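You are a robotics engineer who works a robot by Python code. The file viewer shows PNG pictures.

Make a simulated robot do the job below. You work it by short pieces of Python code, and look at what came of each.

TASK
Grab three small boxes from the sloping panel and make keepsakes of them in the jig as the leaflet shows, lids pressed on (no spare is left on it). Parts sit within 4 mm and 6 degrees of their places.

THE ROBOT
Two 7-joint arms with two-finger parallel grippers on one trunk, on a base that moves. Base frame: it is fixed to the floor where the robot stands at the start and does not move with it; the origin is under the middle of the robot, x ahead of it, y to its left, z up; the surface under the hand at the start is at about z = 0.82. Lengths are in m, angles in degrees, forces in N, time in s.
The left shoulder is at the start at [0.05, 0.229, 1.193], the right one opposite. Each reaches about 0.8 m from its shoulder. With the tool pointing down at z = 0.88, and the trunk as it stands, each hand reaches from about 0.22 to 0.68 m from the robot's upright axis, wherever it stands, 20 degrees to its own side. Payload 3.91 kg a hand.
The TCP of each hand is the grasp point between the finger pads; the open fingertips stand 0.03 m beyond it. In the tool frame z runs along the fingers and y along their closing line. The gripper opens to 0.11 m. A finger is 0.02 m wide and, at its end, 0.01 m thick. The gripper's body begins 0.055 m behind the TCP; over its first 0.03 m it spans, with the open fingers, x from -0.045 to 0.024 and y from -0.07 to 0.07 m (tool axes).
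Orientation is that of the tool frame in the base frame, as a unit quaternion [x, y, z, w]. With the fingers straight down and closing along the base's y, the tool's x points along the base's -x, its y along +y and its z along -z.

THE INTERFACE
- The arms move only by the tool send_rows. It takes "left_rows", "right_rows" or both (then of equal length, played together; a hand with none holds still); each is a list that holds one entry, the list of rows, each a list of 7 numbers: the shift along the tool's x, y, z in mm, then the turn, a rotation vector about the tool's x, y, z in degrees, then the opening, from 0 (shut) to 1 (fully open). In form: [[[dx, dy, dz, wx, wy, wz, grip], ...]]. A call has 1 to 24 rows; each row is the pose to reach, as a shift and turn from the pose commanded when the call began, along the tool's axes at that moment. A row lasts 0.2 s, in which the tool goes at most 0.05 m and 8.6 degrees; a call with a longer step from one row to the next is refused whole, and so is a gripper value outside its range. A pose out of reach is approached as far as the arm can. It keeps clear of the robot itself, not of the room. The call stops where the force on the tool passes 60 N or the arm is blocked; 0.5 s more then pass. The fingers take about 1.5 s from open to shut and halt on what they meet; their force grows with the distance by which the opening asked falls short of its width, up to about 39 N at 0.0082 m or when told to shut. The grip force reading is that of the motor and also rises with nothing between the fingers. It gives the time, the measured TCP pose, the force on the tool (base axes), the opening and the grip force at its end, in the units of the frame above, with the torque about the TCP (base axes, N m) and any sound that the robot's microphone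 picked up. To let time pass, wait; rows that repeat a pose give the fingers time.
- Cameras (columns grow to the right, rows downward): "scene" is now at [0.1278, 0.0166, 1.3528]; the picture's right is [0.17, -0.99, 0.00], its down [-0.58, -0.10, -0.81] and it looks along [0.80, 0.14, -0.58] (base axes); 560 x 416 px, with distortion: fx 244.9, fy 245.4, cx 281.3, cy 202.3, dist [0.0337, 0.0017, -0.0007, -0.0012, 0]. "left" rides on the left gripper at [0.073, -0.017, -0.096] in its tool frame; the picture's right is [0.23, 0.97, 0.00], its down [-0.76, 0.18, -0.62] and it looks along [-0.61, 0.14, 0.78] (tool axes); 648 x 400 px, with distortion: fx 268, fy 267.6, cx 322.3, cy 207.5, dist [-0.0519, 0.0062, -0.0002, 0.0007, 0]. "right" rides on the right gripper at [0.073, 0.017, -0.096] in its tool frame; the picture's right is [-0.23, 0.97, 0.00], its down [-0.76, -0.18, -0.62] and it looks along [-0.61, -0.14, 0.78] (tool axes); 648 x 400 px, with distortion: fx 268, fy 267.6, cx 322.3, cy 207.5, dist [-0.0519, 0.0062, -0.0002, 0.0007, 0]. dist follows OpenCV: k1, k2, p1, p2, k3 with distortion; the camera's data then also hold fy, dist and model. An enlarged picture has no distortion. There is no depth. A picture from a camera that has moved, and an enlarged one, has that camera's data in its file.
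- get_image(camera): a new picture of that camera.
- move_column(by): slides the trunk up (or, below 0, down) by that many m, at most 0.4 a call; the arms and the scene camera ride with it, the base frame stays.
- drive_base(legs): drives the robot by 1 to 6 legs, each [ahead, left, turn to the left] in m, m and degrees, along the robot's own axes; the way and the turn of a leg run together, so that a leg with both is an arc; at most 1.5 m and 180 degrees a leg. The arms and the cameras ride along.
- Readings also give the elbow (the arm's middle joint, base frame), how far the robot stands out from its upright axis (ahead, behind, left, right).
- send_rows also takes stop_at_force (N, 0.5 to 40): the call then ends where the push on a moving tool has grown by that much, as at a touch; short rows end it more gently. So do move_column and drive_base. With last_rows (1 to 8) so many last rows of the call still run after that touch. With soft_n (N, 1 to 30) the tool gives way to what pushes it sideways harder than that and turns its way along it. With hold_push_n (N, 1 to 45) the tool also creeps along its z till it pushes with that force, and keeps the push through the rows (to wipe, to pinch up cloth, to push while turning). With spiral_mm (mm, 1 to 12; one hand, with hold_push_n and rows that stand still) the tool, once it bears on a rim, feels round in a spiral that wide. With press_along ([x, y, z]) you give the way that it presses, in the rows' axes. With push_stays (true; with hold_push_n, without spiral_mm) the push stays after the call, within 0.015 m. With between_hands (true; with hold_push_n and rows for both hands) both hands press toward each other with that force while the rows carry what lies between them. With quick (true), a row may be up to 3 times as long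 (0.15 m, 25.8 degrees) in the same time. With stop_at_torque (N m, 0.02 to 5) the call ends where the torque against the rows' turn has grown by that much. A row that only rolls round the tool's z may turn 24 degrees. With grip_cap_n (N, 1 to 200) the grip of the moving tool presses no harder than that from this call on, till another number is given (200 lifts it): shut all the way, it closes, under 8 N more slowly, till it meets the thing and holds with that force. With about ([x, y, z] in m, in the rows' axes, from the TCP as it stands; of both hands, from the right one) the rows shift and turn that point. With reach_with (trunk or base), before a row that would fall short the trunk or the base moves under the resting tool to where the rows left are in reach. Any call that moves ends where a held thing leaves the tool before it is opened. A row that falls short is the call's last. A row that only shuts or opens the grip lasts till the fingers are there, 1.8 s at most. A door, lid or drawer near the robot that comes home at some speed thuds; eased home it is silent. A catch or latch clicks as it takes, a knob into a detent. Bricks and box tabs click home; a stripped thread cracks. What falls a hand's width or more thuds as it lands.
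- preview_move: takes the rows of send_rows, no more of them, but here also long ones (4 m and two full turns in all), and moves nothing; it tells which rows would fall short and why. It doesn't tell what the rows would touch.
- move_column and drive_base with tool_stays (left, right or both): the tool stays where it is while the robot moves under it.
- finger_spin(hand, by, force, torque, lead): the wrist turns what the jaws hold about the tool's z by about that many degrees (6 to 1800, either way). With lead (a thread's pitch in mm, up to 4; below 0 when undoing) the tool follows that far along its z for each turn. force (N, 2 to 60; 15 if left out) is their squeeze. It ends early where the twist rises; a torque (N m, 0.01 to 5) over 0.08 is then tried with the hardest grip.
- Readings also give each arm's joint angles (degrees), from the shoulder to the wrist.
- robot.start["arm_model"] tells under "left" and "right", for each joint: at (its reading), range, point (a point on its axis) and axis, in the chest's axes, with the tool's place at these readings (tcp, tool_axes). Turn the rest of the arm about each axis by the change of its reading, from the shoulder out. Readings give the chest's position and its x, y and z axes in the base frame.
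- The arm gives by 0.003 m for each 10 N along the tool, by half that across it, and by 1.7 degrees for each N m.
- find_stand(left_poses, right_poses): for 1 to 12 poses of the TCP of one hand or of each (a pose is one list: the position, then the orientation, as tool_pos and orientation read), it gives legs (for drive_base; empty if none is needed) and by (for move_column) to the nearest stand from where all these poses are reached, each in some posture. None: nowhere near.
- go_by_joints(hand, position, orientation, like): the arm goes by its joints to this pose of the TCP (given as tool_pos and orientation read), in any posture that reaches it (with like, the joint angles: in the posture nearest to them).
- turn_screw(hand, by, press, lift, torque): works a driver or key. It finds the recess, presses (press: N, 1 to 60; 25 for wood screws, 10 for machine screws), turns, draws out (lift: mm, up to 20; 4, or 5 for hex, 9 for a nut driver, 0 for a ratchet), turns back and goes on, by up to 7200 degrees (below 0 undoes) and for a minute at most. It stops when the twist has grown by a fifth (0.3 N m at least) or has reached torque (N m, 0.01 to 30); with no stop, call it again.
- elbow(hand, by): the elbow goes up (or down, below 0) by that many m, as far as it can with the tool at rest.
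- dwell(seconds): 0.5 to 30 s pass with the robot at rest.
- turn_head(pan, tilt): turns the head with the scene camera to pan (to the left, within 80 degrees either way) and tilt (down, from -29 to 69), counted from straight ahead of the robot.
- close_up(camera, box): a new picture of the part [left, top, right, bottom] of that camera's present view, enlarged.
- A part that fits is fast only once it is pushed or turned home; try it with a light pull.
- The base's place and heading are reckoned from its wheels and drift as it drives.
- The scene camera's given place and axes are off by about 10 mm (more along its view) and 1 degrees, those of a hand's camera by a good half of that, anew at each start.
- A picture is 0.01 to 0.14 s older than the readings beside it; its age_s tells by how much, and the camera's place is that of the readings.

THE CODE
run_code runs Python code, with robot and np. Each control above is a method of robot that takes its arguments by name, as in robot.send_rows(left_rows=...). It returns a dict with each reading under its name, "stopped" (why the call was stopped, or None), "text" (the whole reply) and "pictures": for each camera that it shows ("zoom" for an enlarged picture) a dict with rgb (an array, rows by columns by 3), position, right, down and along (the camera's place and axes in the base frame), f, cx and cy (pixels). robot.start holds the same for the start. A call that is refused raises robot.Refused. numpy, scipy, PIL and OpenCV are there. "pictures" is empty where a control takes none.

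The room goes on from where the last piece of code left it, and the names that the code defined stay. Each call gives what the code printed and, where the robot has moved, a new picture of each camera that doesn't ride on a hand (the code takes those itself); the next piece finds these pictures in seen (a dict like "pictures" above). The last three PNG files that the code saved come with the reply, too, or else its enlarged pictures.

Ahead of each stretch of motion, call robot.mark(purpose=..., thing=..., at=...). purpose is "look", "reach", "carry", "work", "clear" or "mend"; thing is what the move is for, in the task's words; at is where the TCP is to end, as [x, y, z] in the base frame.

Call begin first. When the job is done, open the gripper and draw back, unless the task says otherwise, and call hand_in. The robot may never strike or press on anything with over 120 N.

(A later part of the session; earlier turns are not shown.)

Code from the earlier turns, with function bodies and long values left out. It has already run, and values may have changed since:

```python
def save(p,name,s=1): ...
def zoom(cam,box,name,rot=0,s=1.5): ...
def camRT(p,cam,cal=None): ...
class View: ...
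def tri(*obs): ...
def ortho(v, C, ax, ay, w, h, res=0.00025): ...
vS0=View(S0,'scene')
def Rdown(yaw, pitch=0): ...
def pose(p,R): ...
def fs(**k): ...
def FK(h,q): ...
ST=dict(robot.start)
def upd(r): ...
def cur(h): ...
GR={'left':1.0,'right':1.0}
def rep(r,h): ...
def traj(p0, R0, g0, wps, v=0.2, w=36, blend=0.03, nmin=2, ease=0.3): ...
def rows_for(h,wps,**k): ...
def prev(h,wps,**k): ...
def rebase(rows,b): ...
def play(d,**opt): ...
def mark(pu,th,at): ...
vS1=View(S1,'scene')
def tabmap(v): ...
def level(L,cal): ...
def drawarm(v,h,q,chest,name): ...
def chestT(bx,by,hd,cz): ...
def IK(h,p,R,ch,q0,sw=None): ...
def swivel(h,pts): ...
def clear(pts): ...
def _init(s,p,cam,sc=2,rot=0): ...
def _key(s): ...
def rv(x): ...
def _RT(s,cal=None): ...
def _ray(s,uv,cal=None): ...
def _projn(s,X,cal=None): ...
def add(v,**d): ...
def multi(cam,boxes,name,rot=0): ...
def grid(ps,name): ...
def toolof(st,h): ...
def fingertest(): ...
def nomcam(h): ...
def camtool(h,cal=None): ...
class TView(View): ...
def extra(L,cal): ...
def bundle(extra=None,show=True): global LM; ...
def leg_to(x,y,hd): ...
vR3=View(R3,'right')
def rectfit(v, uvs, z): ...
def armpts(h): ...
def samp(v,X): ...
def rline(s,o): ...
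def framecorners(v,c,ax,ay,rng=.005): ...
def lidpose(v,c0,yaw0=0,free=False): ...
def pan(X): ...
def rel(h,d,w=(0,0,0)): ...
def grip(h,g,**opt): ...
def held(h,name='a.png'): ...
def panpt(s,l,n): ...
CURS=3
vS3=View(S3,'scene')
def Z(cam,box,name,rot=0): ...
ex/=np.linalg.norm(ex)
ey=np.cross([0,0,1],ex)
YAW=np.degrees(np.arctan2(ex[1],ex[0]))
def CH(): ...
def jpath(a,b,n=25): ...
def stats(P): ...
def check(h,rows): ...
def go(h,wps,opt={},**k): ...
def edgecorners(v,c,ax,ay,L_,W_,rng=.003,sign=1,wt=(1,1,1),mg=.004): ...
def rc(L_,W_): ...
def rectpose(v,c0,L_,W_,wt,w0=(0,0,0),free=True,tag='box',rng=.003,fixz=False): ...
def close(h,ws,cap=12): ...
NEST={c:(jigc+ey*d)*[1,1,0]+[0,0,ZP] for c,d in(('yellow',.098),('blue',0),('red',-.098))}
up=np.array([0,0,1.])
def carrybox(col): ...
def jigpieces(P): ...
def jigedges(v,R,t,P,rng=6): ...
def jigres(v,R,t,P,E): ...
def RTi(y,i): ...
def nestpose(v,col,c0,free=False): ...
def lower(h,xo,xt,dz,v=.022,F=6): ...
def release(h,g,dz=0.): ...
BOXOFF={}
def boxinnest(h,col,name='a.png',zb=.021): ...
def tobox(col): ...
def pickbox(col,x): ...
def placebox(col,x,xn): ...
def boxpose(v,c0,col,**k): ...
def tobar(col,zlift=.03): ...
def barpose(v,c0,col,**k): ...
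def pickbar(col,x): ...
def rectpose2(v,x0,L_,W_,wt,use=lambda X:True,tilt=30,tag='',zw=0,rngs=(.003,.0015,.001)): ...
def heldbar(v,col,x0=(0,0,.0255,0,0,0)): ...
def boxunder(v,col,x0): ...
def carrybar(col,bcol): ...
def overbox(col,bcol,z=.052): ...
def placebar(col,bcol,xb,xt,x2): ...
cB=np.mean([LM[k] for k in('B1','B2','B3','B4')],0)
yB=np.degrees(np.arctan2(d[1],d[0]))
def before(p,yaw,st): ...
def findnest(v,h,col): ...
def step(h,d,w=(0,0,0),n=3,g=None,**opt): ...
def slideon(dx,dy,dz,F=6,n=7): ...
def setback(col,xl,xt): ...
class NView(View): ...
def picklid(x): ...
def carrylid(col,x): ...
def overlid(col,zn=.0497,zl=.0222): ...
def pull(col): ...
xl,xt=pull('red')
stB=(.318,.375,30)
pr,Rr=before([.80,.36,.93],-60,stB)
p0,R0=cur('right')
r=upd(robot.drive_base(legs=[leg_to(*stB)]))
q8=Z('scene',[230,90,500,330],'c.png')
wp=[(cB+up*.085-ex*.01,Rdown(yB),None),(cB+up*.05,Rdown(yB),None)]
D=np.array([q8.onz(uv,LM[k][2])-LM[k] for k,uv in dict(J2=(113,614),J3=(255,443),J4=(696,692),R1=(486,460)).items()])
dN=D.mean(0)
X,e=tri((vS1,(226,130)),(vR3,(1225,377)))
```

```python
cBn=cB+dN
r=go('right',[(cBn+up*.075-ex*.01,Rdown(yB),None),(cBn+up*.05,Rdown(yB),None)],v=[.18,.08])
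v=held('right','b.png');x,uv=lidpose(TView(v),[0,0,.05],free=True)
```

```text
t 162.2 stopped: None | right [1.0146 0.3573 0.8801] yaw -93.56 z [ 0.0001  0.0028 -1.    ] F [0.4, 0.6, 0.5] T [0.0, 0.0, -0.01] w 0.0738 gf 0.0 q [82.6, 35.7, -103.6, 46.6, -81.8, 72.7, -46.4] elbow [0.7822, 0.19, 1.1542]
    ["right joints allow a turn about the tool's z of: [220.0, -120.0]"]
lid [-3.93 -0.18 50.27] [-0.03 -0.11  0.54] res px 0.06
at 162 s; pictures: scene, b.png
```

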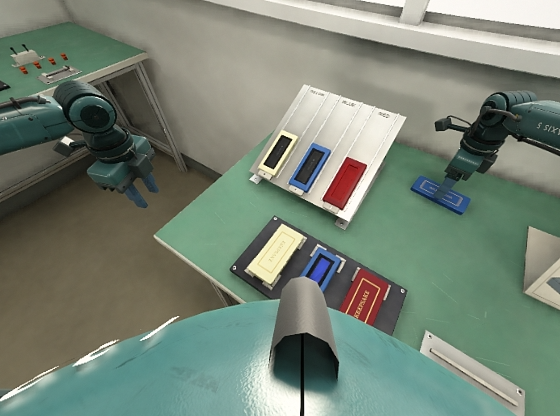

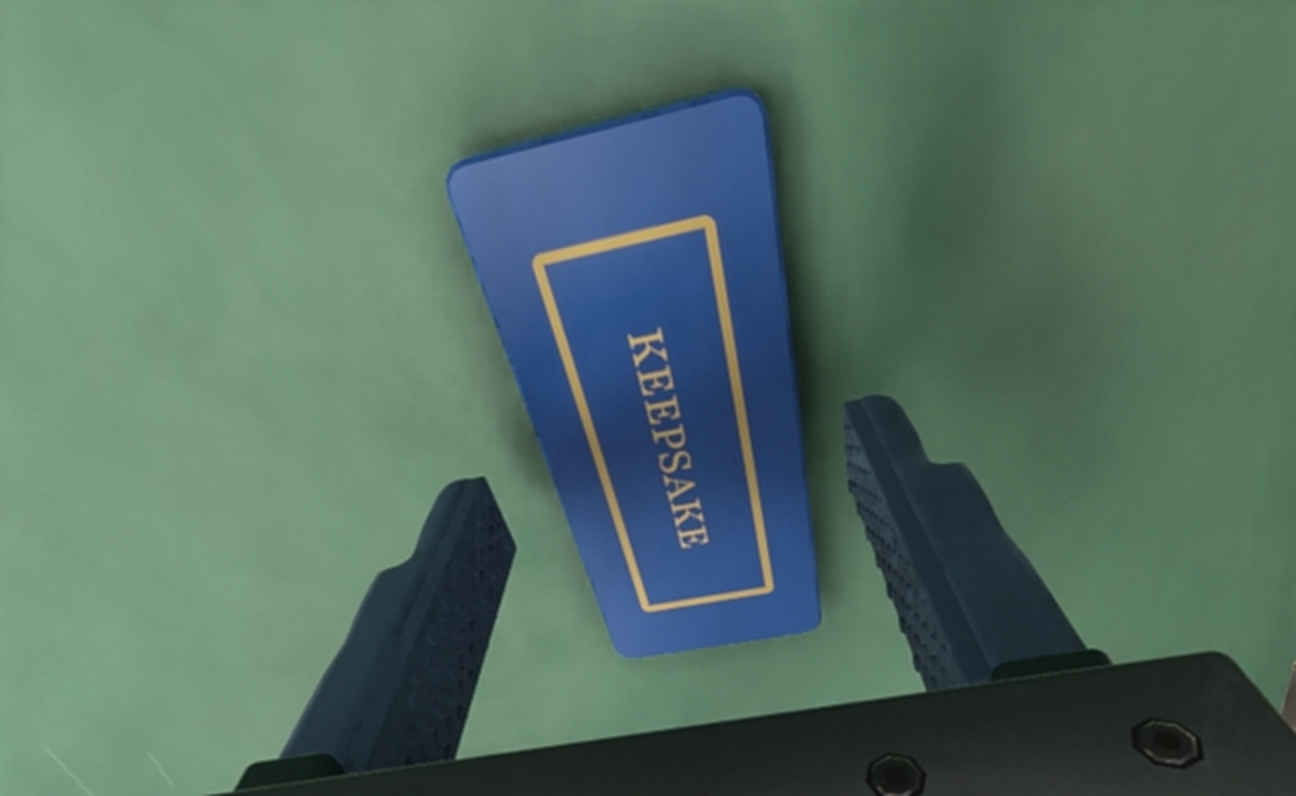

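```python
x[2]-=.0004
x=picklid(x)
p0,R0=cur('right');o=BOXOFF['blue'];N=NEST['blue']+dN-ex*(o[0]-x[0])+ey*(o[1]-x[1])+up*(x[2]-.0228);Rt=Rdown(YAW-np.degrees(o[5]-x[5]))
mark('carry','blue lid',N+up*.041)
r=go('right',[(p0+up*.05-ex*.005,R0,None),([.75,.39,.918],Rdown(-35),None),(N+up*.085,Rt,None),(N+up*.054,Rt,None)],v=[.1,.2,.2,.07])
xl,xt=overlid('blue',.0497+x[2]-.0228,x[2])
```

```text
t 163.6 stopped: None | right [1.0152 0.3536 0.8537] yaw -94.05 z [ 0.0015  0.0014 -1.    ] F [-0.7, -0.8, 0.3] T [0.02, 0.02, -0.04] w 0.0707 gf 0.0 q [79.5, 34.4, -103.4, 43.3, -81.7, 70.3, -47.7] elbow [0.7786, 0.1933, 1.14]
    ["right joints allow a turn about the tool's z of: [220.0, -120.0]"]
t 164.9 stopped: None | right [1.0152 0.3537 0.8536] yaw -94.05 z [ 0.0029  0.0027 -1.    ] F [-0.5, 0.0, 0.7] T [0.03, -0.01, -0.01] w 0.0605 gf 10.7 q [79.5, 34.4, -103.4, 43.3, -81.7, 70.3, -47.7] elbow [0.7786, 0.1933, 1.14]
    ["right joints allow a turn about the tool's z of: [220.0, -120.0]"]
lid [-0.06 -0.46 23.99] [ 0.13 -0.12 -0.12] res px 0.07
t 169.6 stopped: None | right [0.6145 0.4961 0.8832] yaw 2.86 z [-0.0019 -0.002  -1.    ] F [-0.6, 0.2, 0.5] T [0.0, 0.01, 0.01] w 0.0605 gf 11.5 q [86.9, 21.6, -111.0, 118.2, -103.4, 72.1, -53.9] elbow [0.7767, 0.2654, 1.1726]
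    ["right joints allow a turn about the tool's z of: [250.0, -120.0]"]
lid [-0.   -0.52 24.09] [ 0.14 -0.09 -0.11] res px 0.03
nest [-0.24 -2.46 50.26] [-0.   -0.   -0.31] 90 med px 0.07
box - lid [-0.04 -1.15 15.08] [-0.14  0.09 -0.08]
at 170 s; pictures: scene, b.png, a.png
```

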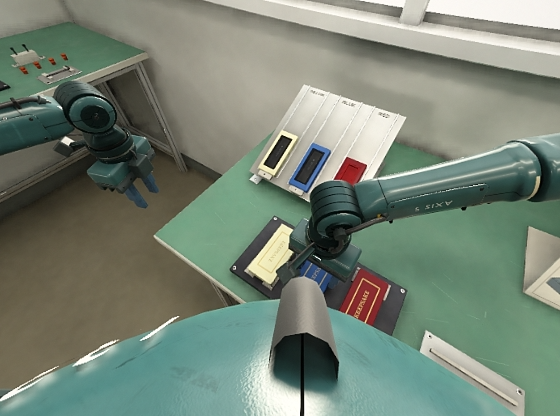

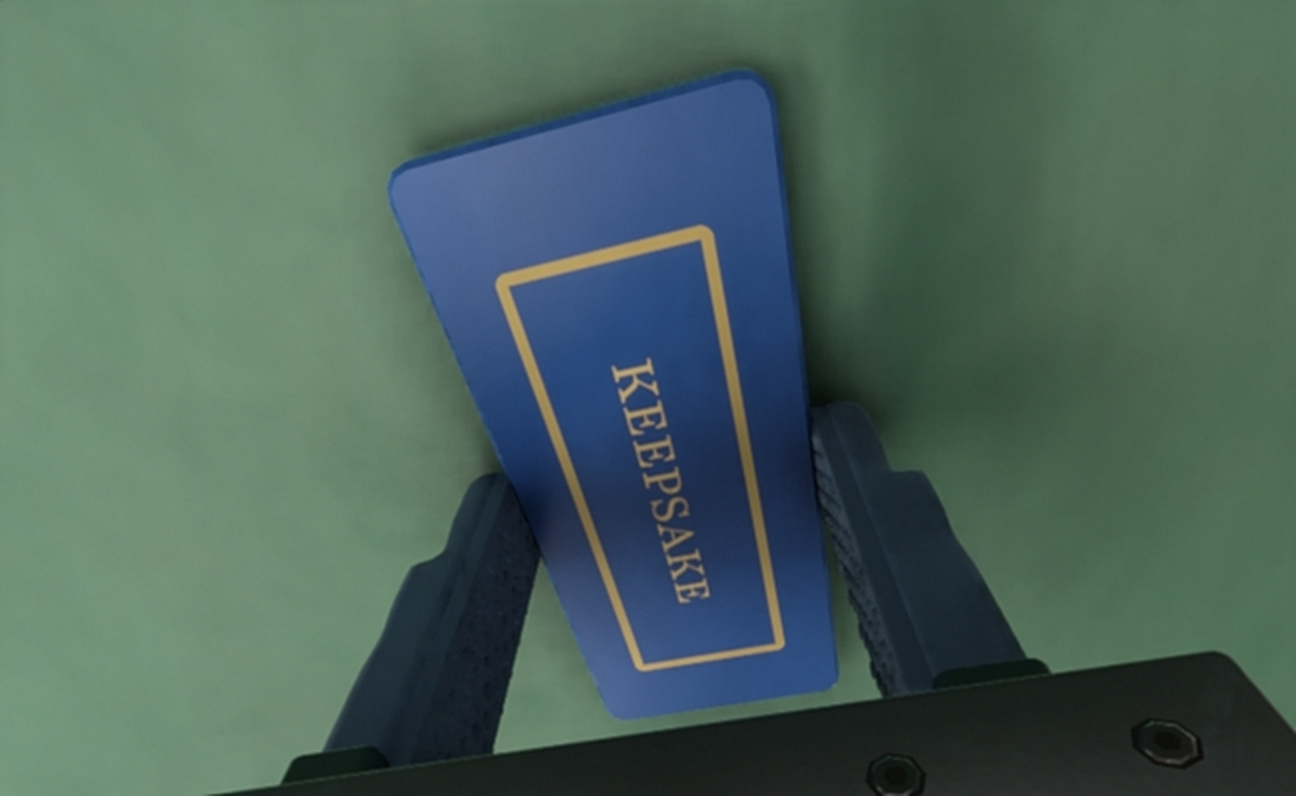

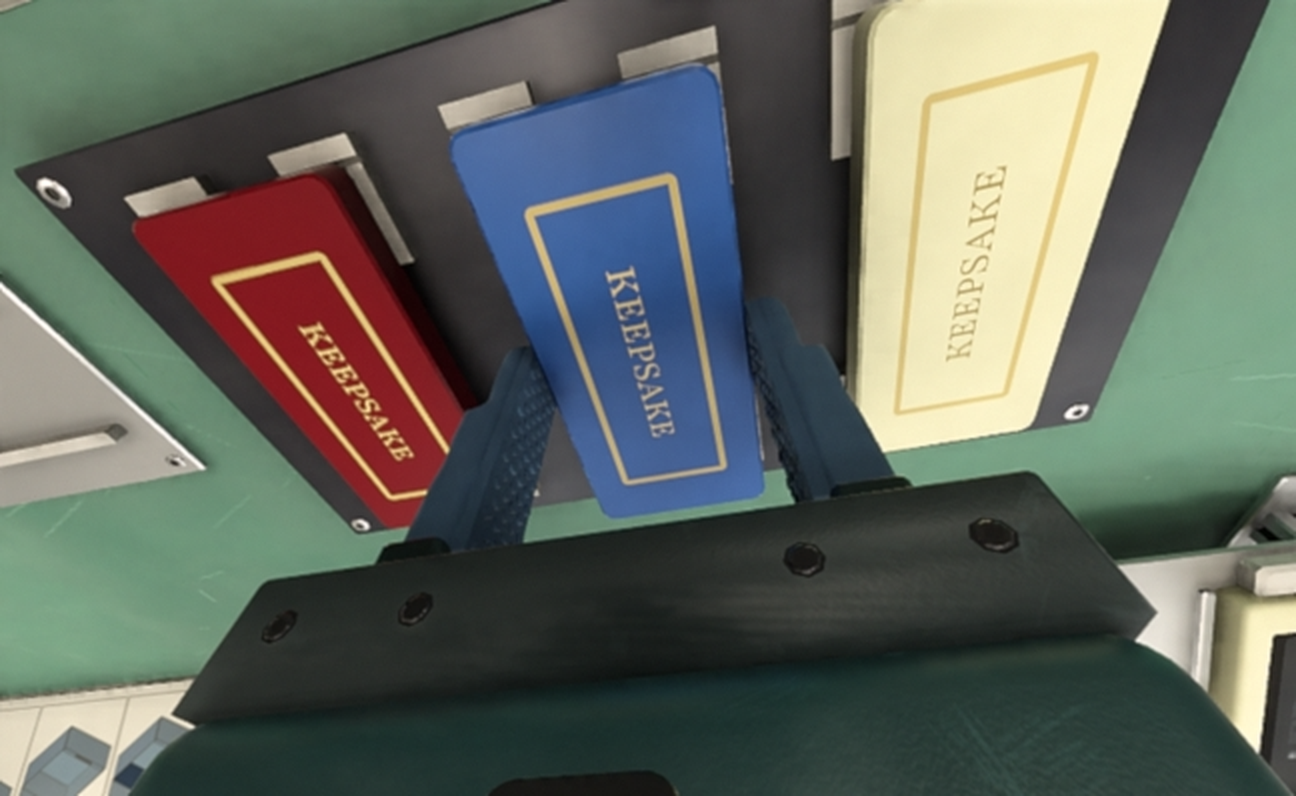

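```python
d=xt-xl
r=step('right',[0,-.85,d[2]*1000-12.2],n=2)
xl,xt=overlid('blue',.047,.024);d=(xt-xl)
assert abs(d[0])<.001 and abs(d[1])+abs(d[5])*.06<.0011
mark('work','blue lid',cur('right')[0]-up*.0105)
dz=d[2]*1000-2.3+3.3;g=GR['right']
r=play({'right':[[float(d[0]*600),float(d[1]*600),float(dz*min(1,(i+1)/9)),0,0,0,g] for i in range(11)]},stop_at_force=12);print(r.get('right_mean force'))
xl,xt=overlid('blue',.0375,.024)
```

```text
t 170.3 stopped: None | right [0.6146 0.4949 0.8825] yaw 2.86 z [-0.0019 -0.002  -1.    ] F [-0.5, 0.2, 0.2] T [0.01, 0.02, 0.0] w 0.0605 gf 11.1 q [86.6, 21.7, -111.2, 118.1, -103.8, 71.9, -54.0] elbow [0.7766, 0.264, 1.1695]
    ["right joints allow a turn about the tool's z of: [250.0, -120.0]"]
lid [-0.   -0.52 24.09] [ 0.14 -0.09 -0.11] res px 0.04
nest [ 0.15 -1.75 47.64] [-0.   -0.   -0.28] 90 med px 0.08
box - lid [ 0.35 -0.45 12.46] [-0.14  0.09 -0.05]
t 172.7 stopped: None | right [0.6146 0.4955 0.8717] yaw 2.86 z [-0.002 -0.    -1.   ] F [0.1, -1.2, 8.3] T [0.05, 0.02, 0.05] w 0.0605 gf 10.9 q [85.4, 21.4, -112.1, 117.3, -105.3, 71.1, -53.9] elbow [0.7756, 0.2644, 1.1623]
    ["right joints allow a turn about the tool's z of: [250.0, -120.0]", 'heard: snap']
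[0.23, -1.16, 8.07]
lid [-0.01 -0.54 23.99] [-0.   -0.03 -0.12] res px 0.04
nest [-0.31 -1.35 37.16] [ 0.   -0.   -0.31] 120 med px 0.13
box - lid [-0.1  -0.03  2.06] [ 0.    0.03 -0.08]
at 173 s; pictures: scene, a.png
```

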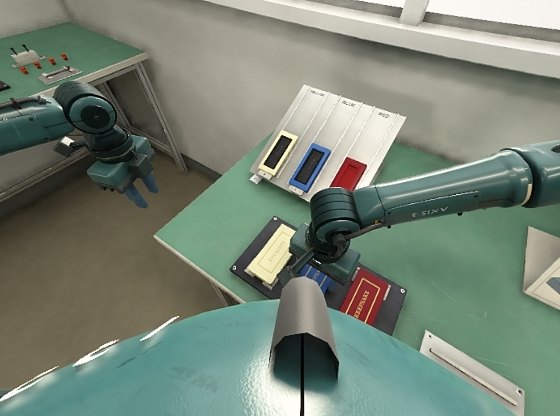

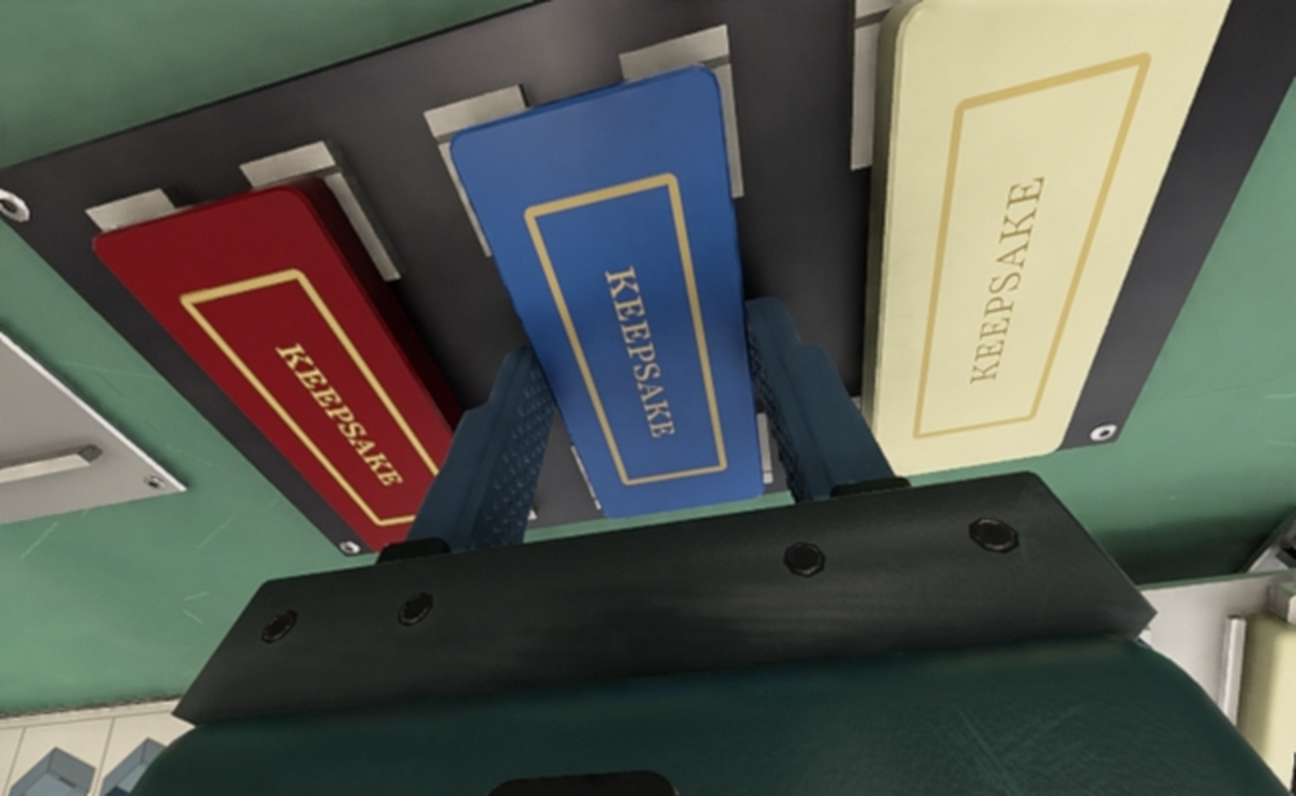

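```python
xl,xt=pull('blue')
```

```text
t 174.0 stopped: None | right [0.6134 0.4956 0.8745] yaw 2.86 z [-0.0019 -0.002  -1.    ] F [0.2, -0.4, -0.5] T [0.0, 0.03, -0.02] w 0.0605 gf 11.4 q [85.7, 21.5, -111.8, 117.6, -104.9, 71.4, -53.8] elbow [0.7761, 0.2653, 1.1635]
    ["right joints allow a turn about the tool's z of: [250.0, -120.0]"]
[0.26, -0.01, -0.35]
lid [-0.01 -0.53 23.98] [-0.01 -0.02 -0.12] res px 0.04
nest [-0.38 -1.2  39.81] [-0.  -0.  -0.3] 111 med px 0.1
box - lid [-0.17  0.11  4.72] [ 0.01  0.02 -0.07]
at 174 s; pictures: scene, a.png
```

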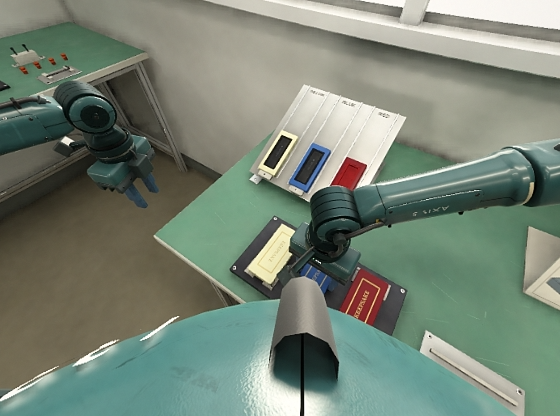

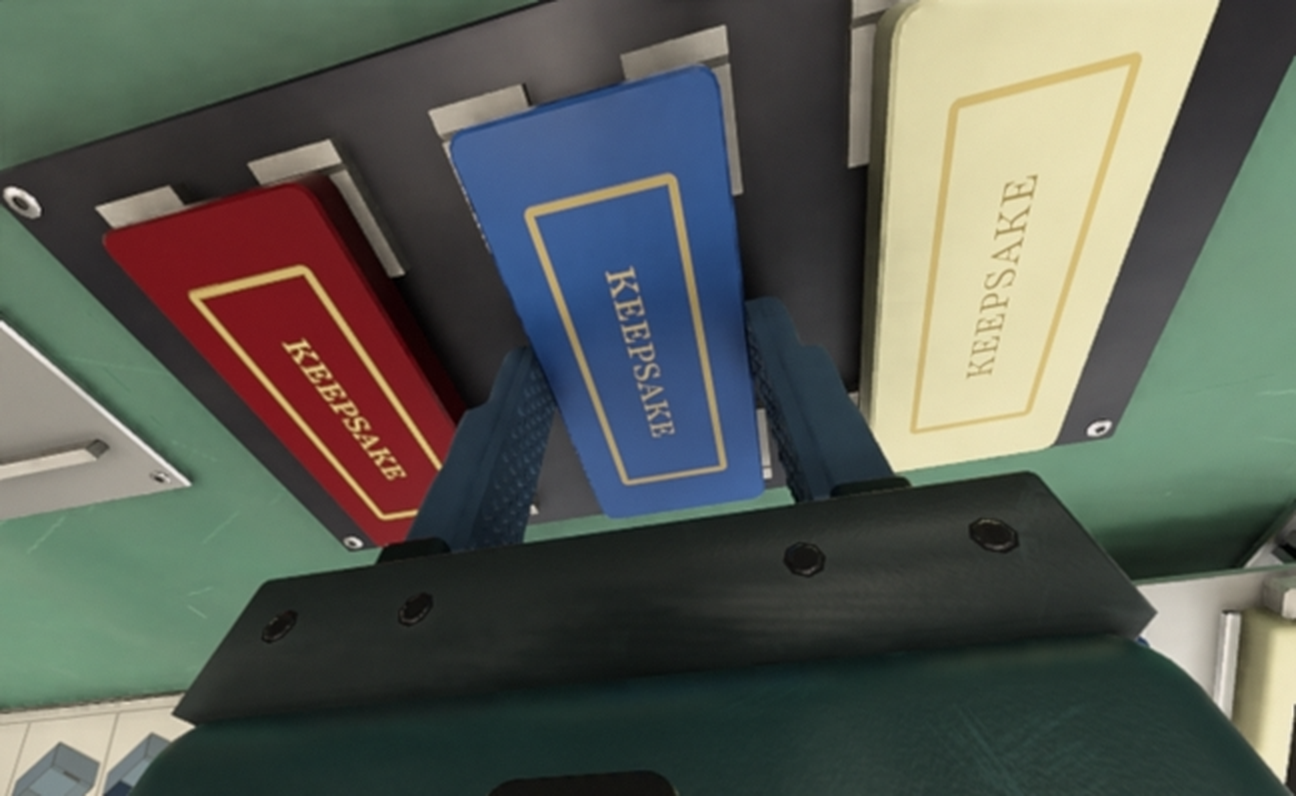

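```python
r=upd(robot.dwell(seconds=2));print(r.get('right_mean force'),r.get('left_mean force'),r['right_force'],[l for l in r['text'].split('\n') if 'heard' in l])
```

```text
[-0.07, -0.07, -0.58] [0.15, 0.14, 0.08] [0.0, 0.7, -1.3] []
at 176 s; pictures: scene
```

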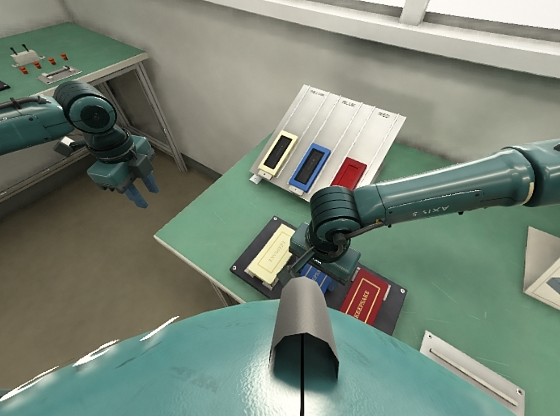

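```python
setback('blue',xl,xt)
p0,R0=cur('right');pe=p0+up*.15+ey*.01
mark('clear','keepsakes',pe)
r=go('right',[(p0+up*.04,R0,None),(pe,R0,1.0)],v=[.1,.18])
u=Z('right',[60,0,590,280],'a.png',180);tv=TView(u)
xn,_=findnest(u,'right','blue');xn=nestpose(tv,'blue',xn[:3])
for col,dy in(('yellow',.098),('blue',0),('red',-.098)):
    c_=xn[:3]+rv(xn[3:])@[0,dy,0];xl,_=lidpose(tv,c_-[0,0,.0135],free=True);print(col,'lid - nest',((xl[:3]-c_)*1000).round(1),np.degrees(xl[3:]-xn[3:]).round(2))
Z('scene',[150,70,560,400],'c.png')
```

```text
t 176.8 stopped: None | right [0.6136 0.4942 0.8711] yaw 2.86 z [-0.0019 -0.002  -1.    ] F [-0.7, -0.9, 3.8] T [0.04, -0.01, 0.0] w 0.0605 gf 10.7 q [85.4, 21.5, -112.1, 117.4, -105.3, 71.2, -53.9] elbow [0.7758, 0.2647, 1.1621]
    ["right joints allow a turn about the tool's z of: [250.0, -120.0]"]
lid [-0.   -0.54 23.96] [-0.06 -0.02 -0.11] res px 0.05
nest [-0.19 -1.24 37.16] [-0.  -0.  -0.3] 118 med px 0.1
box - lid [0.02 0.08 2.09] [ 0.06  0.02 -0.06]
t 177.8 stopped: None | right [0.6126 0.495  0.8699] yaw 2.86 z [-0.0019 -0.002  -1.    ] F [0.2, 0.3, 0.6] T [-0.01, 0.03, 0.03] w 0.0739 gf 0.1 q [85.3, 21.4, -112.2, 117.3, -105.4, 71.1, -53.9] elbow [0.7758, 0.2647, 1.1621]
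    ["right joints allow a turn about the tool's z of: [250.0, -120.0]"]
lid [ 0.12 -0.5  22.79] [-0.1  -0.03 -0.12] res px 0.04
nest [-0.08 -1.21 36.05] [-0.   0.  -0.3] 118 med px 0.09
box - lid [0.01 0.06 2.17] [ 0.1   0.03 -0.06]
t 179.9 stopped: None | right [0.6121 0.5046 1.022 ] yaw 2.98 z [-0.004   0.0019 -1.    ] F [-0.1, 0.5, 0.7] T [-0.04, 0.0, 0.02] w 0.11 gf 0.0 q [101.0, 23.3, -96.9, 121.2, -82.5, 82.5, -56.4] elbow [0.775, 0.2553, 1.2487]
    ["right joints allow a turn about the tool's z of: [280.0, -110.0]"]
nest [ -0.16 -11.63 187.08] [ 0.17 -0.14 -0.25] 110 med px 0.1
expected [ -1.4  -9.8 187.8]
nest [ -0.17 -11.64 187.03] [ 0.   -0.   -0.25] 109 med px 0.1
lid [  0.81  86.3  173.59] [ 0.22 -0.19 -0.73] res px 0.05
yellow lid - nest [  0.5  -0.1 -13.4] [ 0.22 -0.19 -0.48]
lid [  0.06 -10.82 173.68] [-0.05 -0.34 -0.08] res px 0.03
blue lid - nest [  0.2   0.8 -13.3] [-0.05 -0.34  0.17]
lid [  -0.74 -108.78  173.46] [-0.13 -0.19  0.07] res px 0.03
red lid - nest [ -0.1   0.9 -13.6] [-0.13 -0.19  0.32]
at 180 s; pictures: scene, a.png, c.png
```

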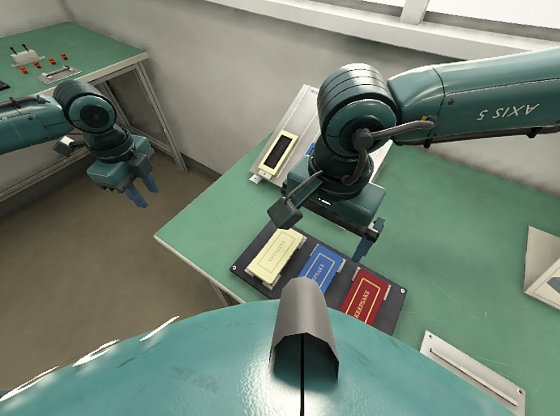

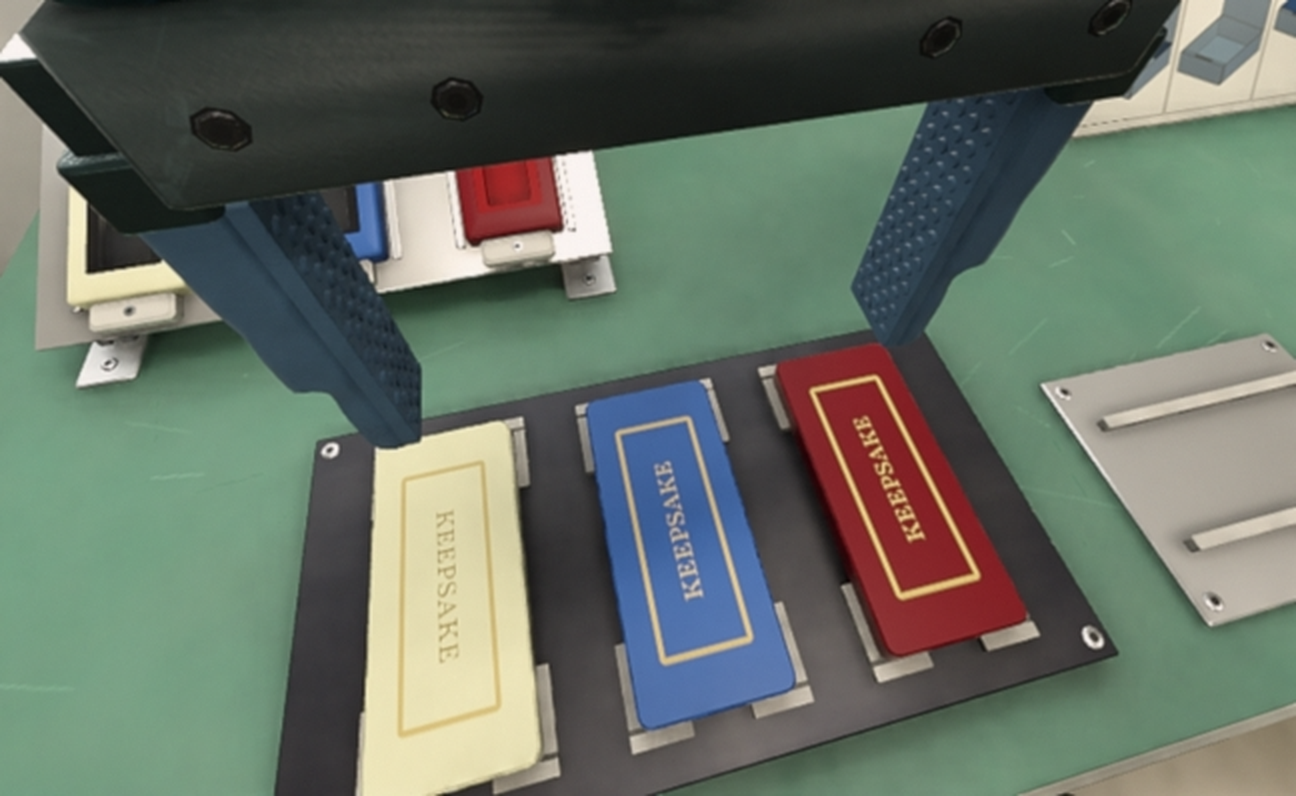

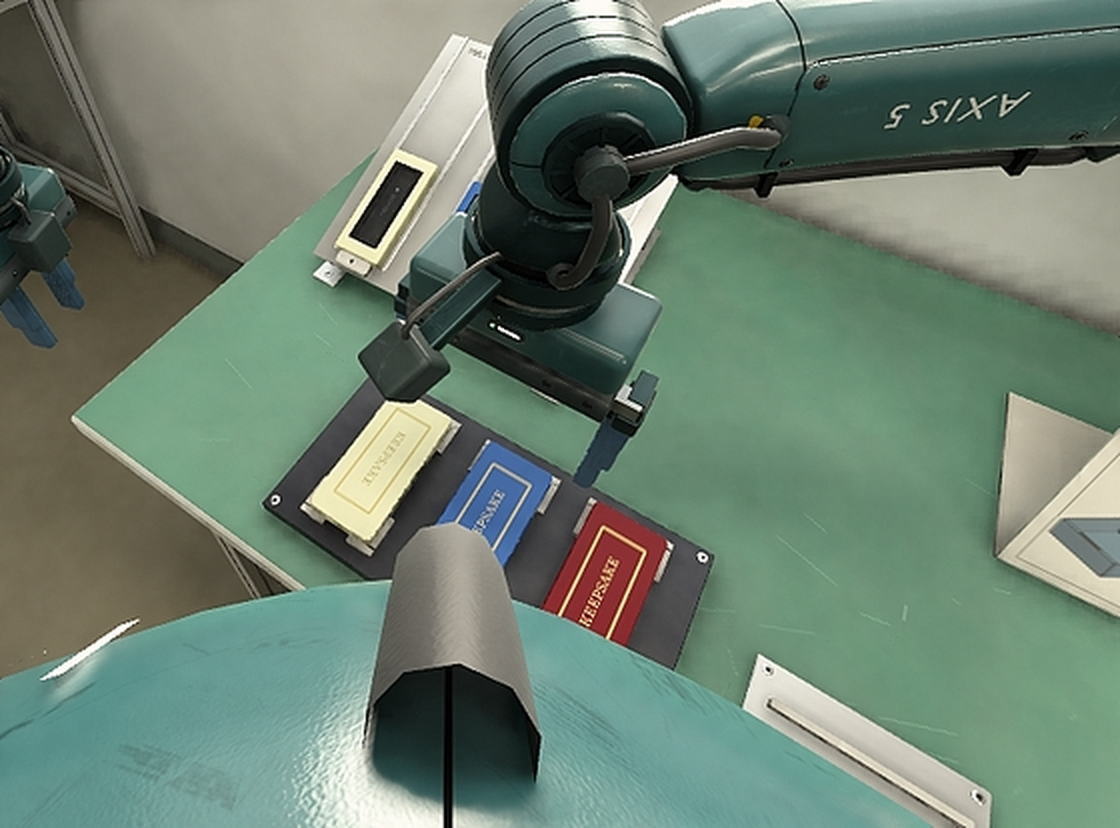

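Request:
hand_in()

```text
Handed in.
```

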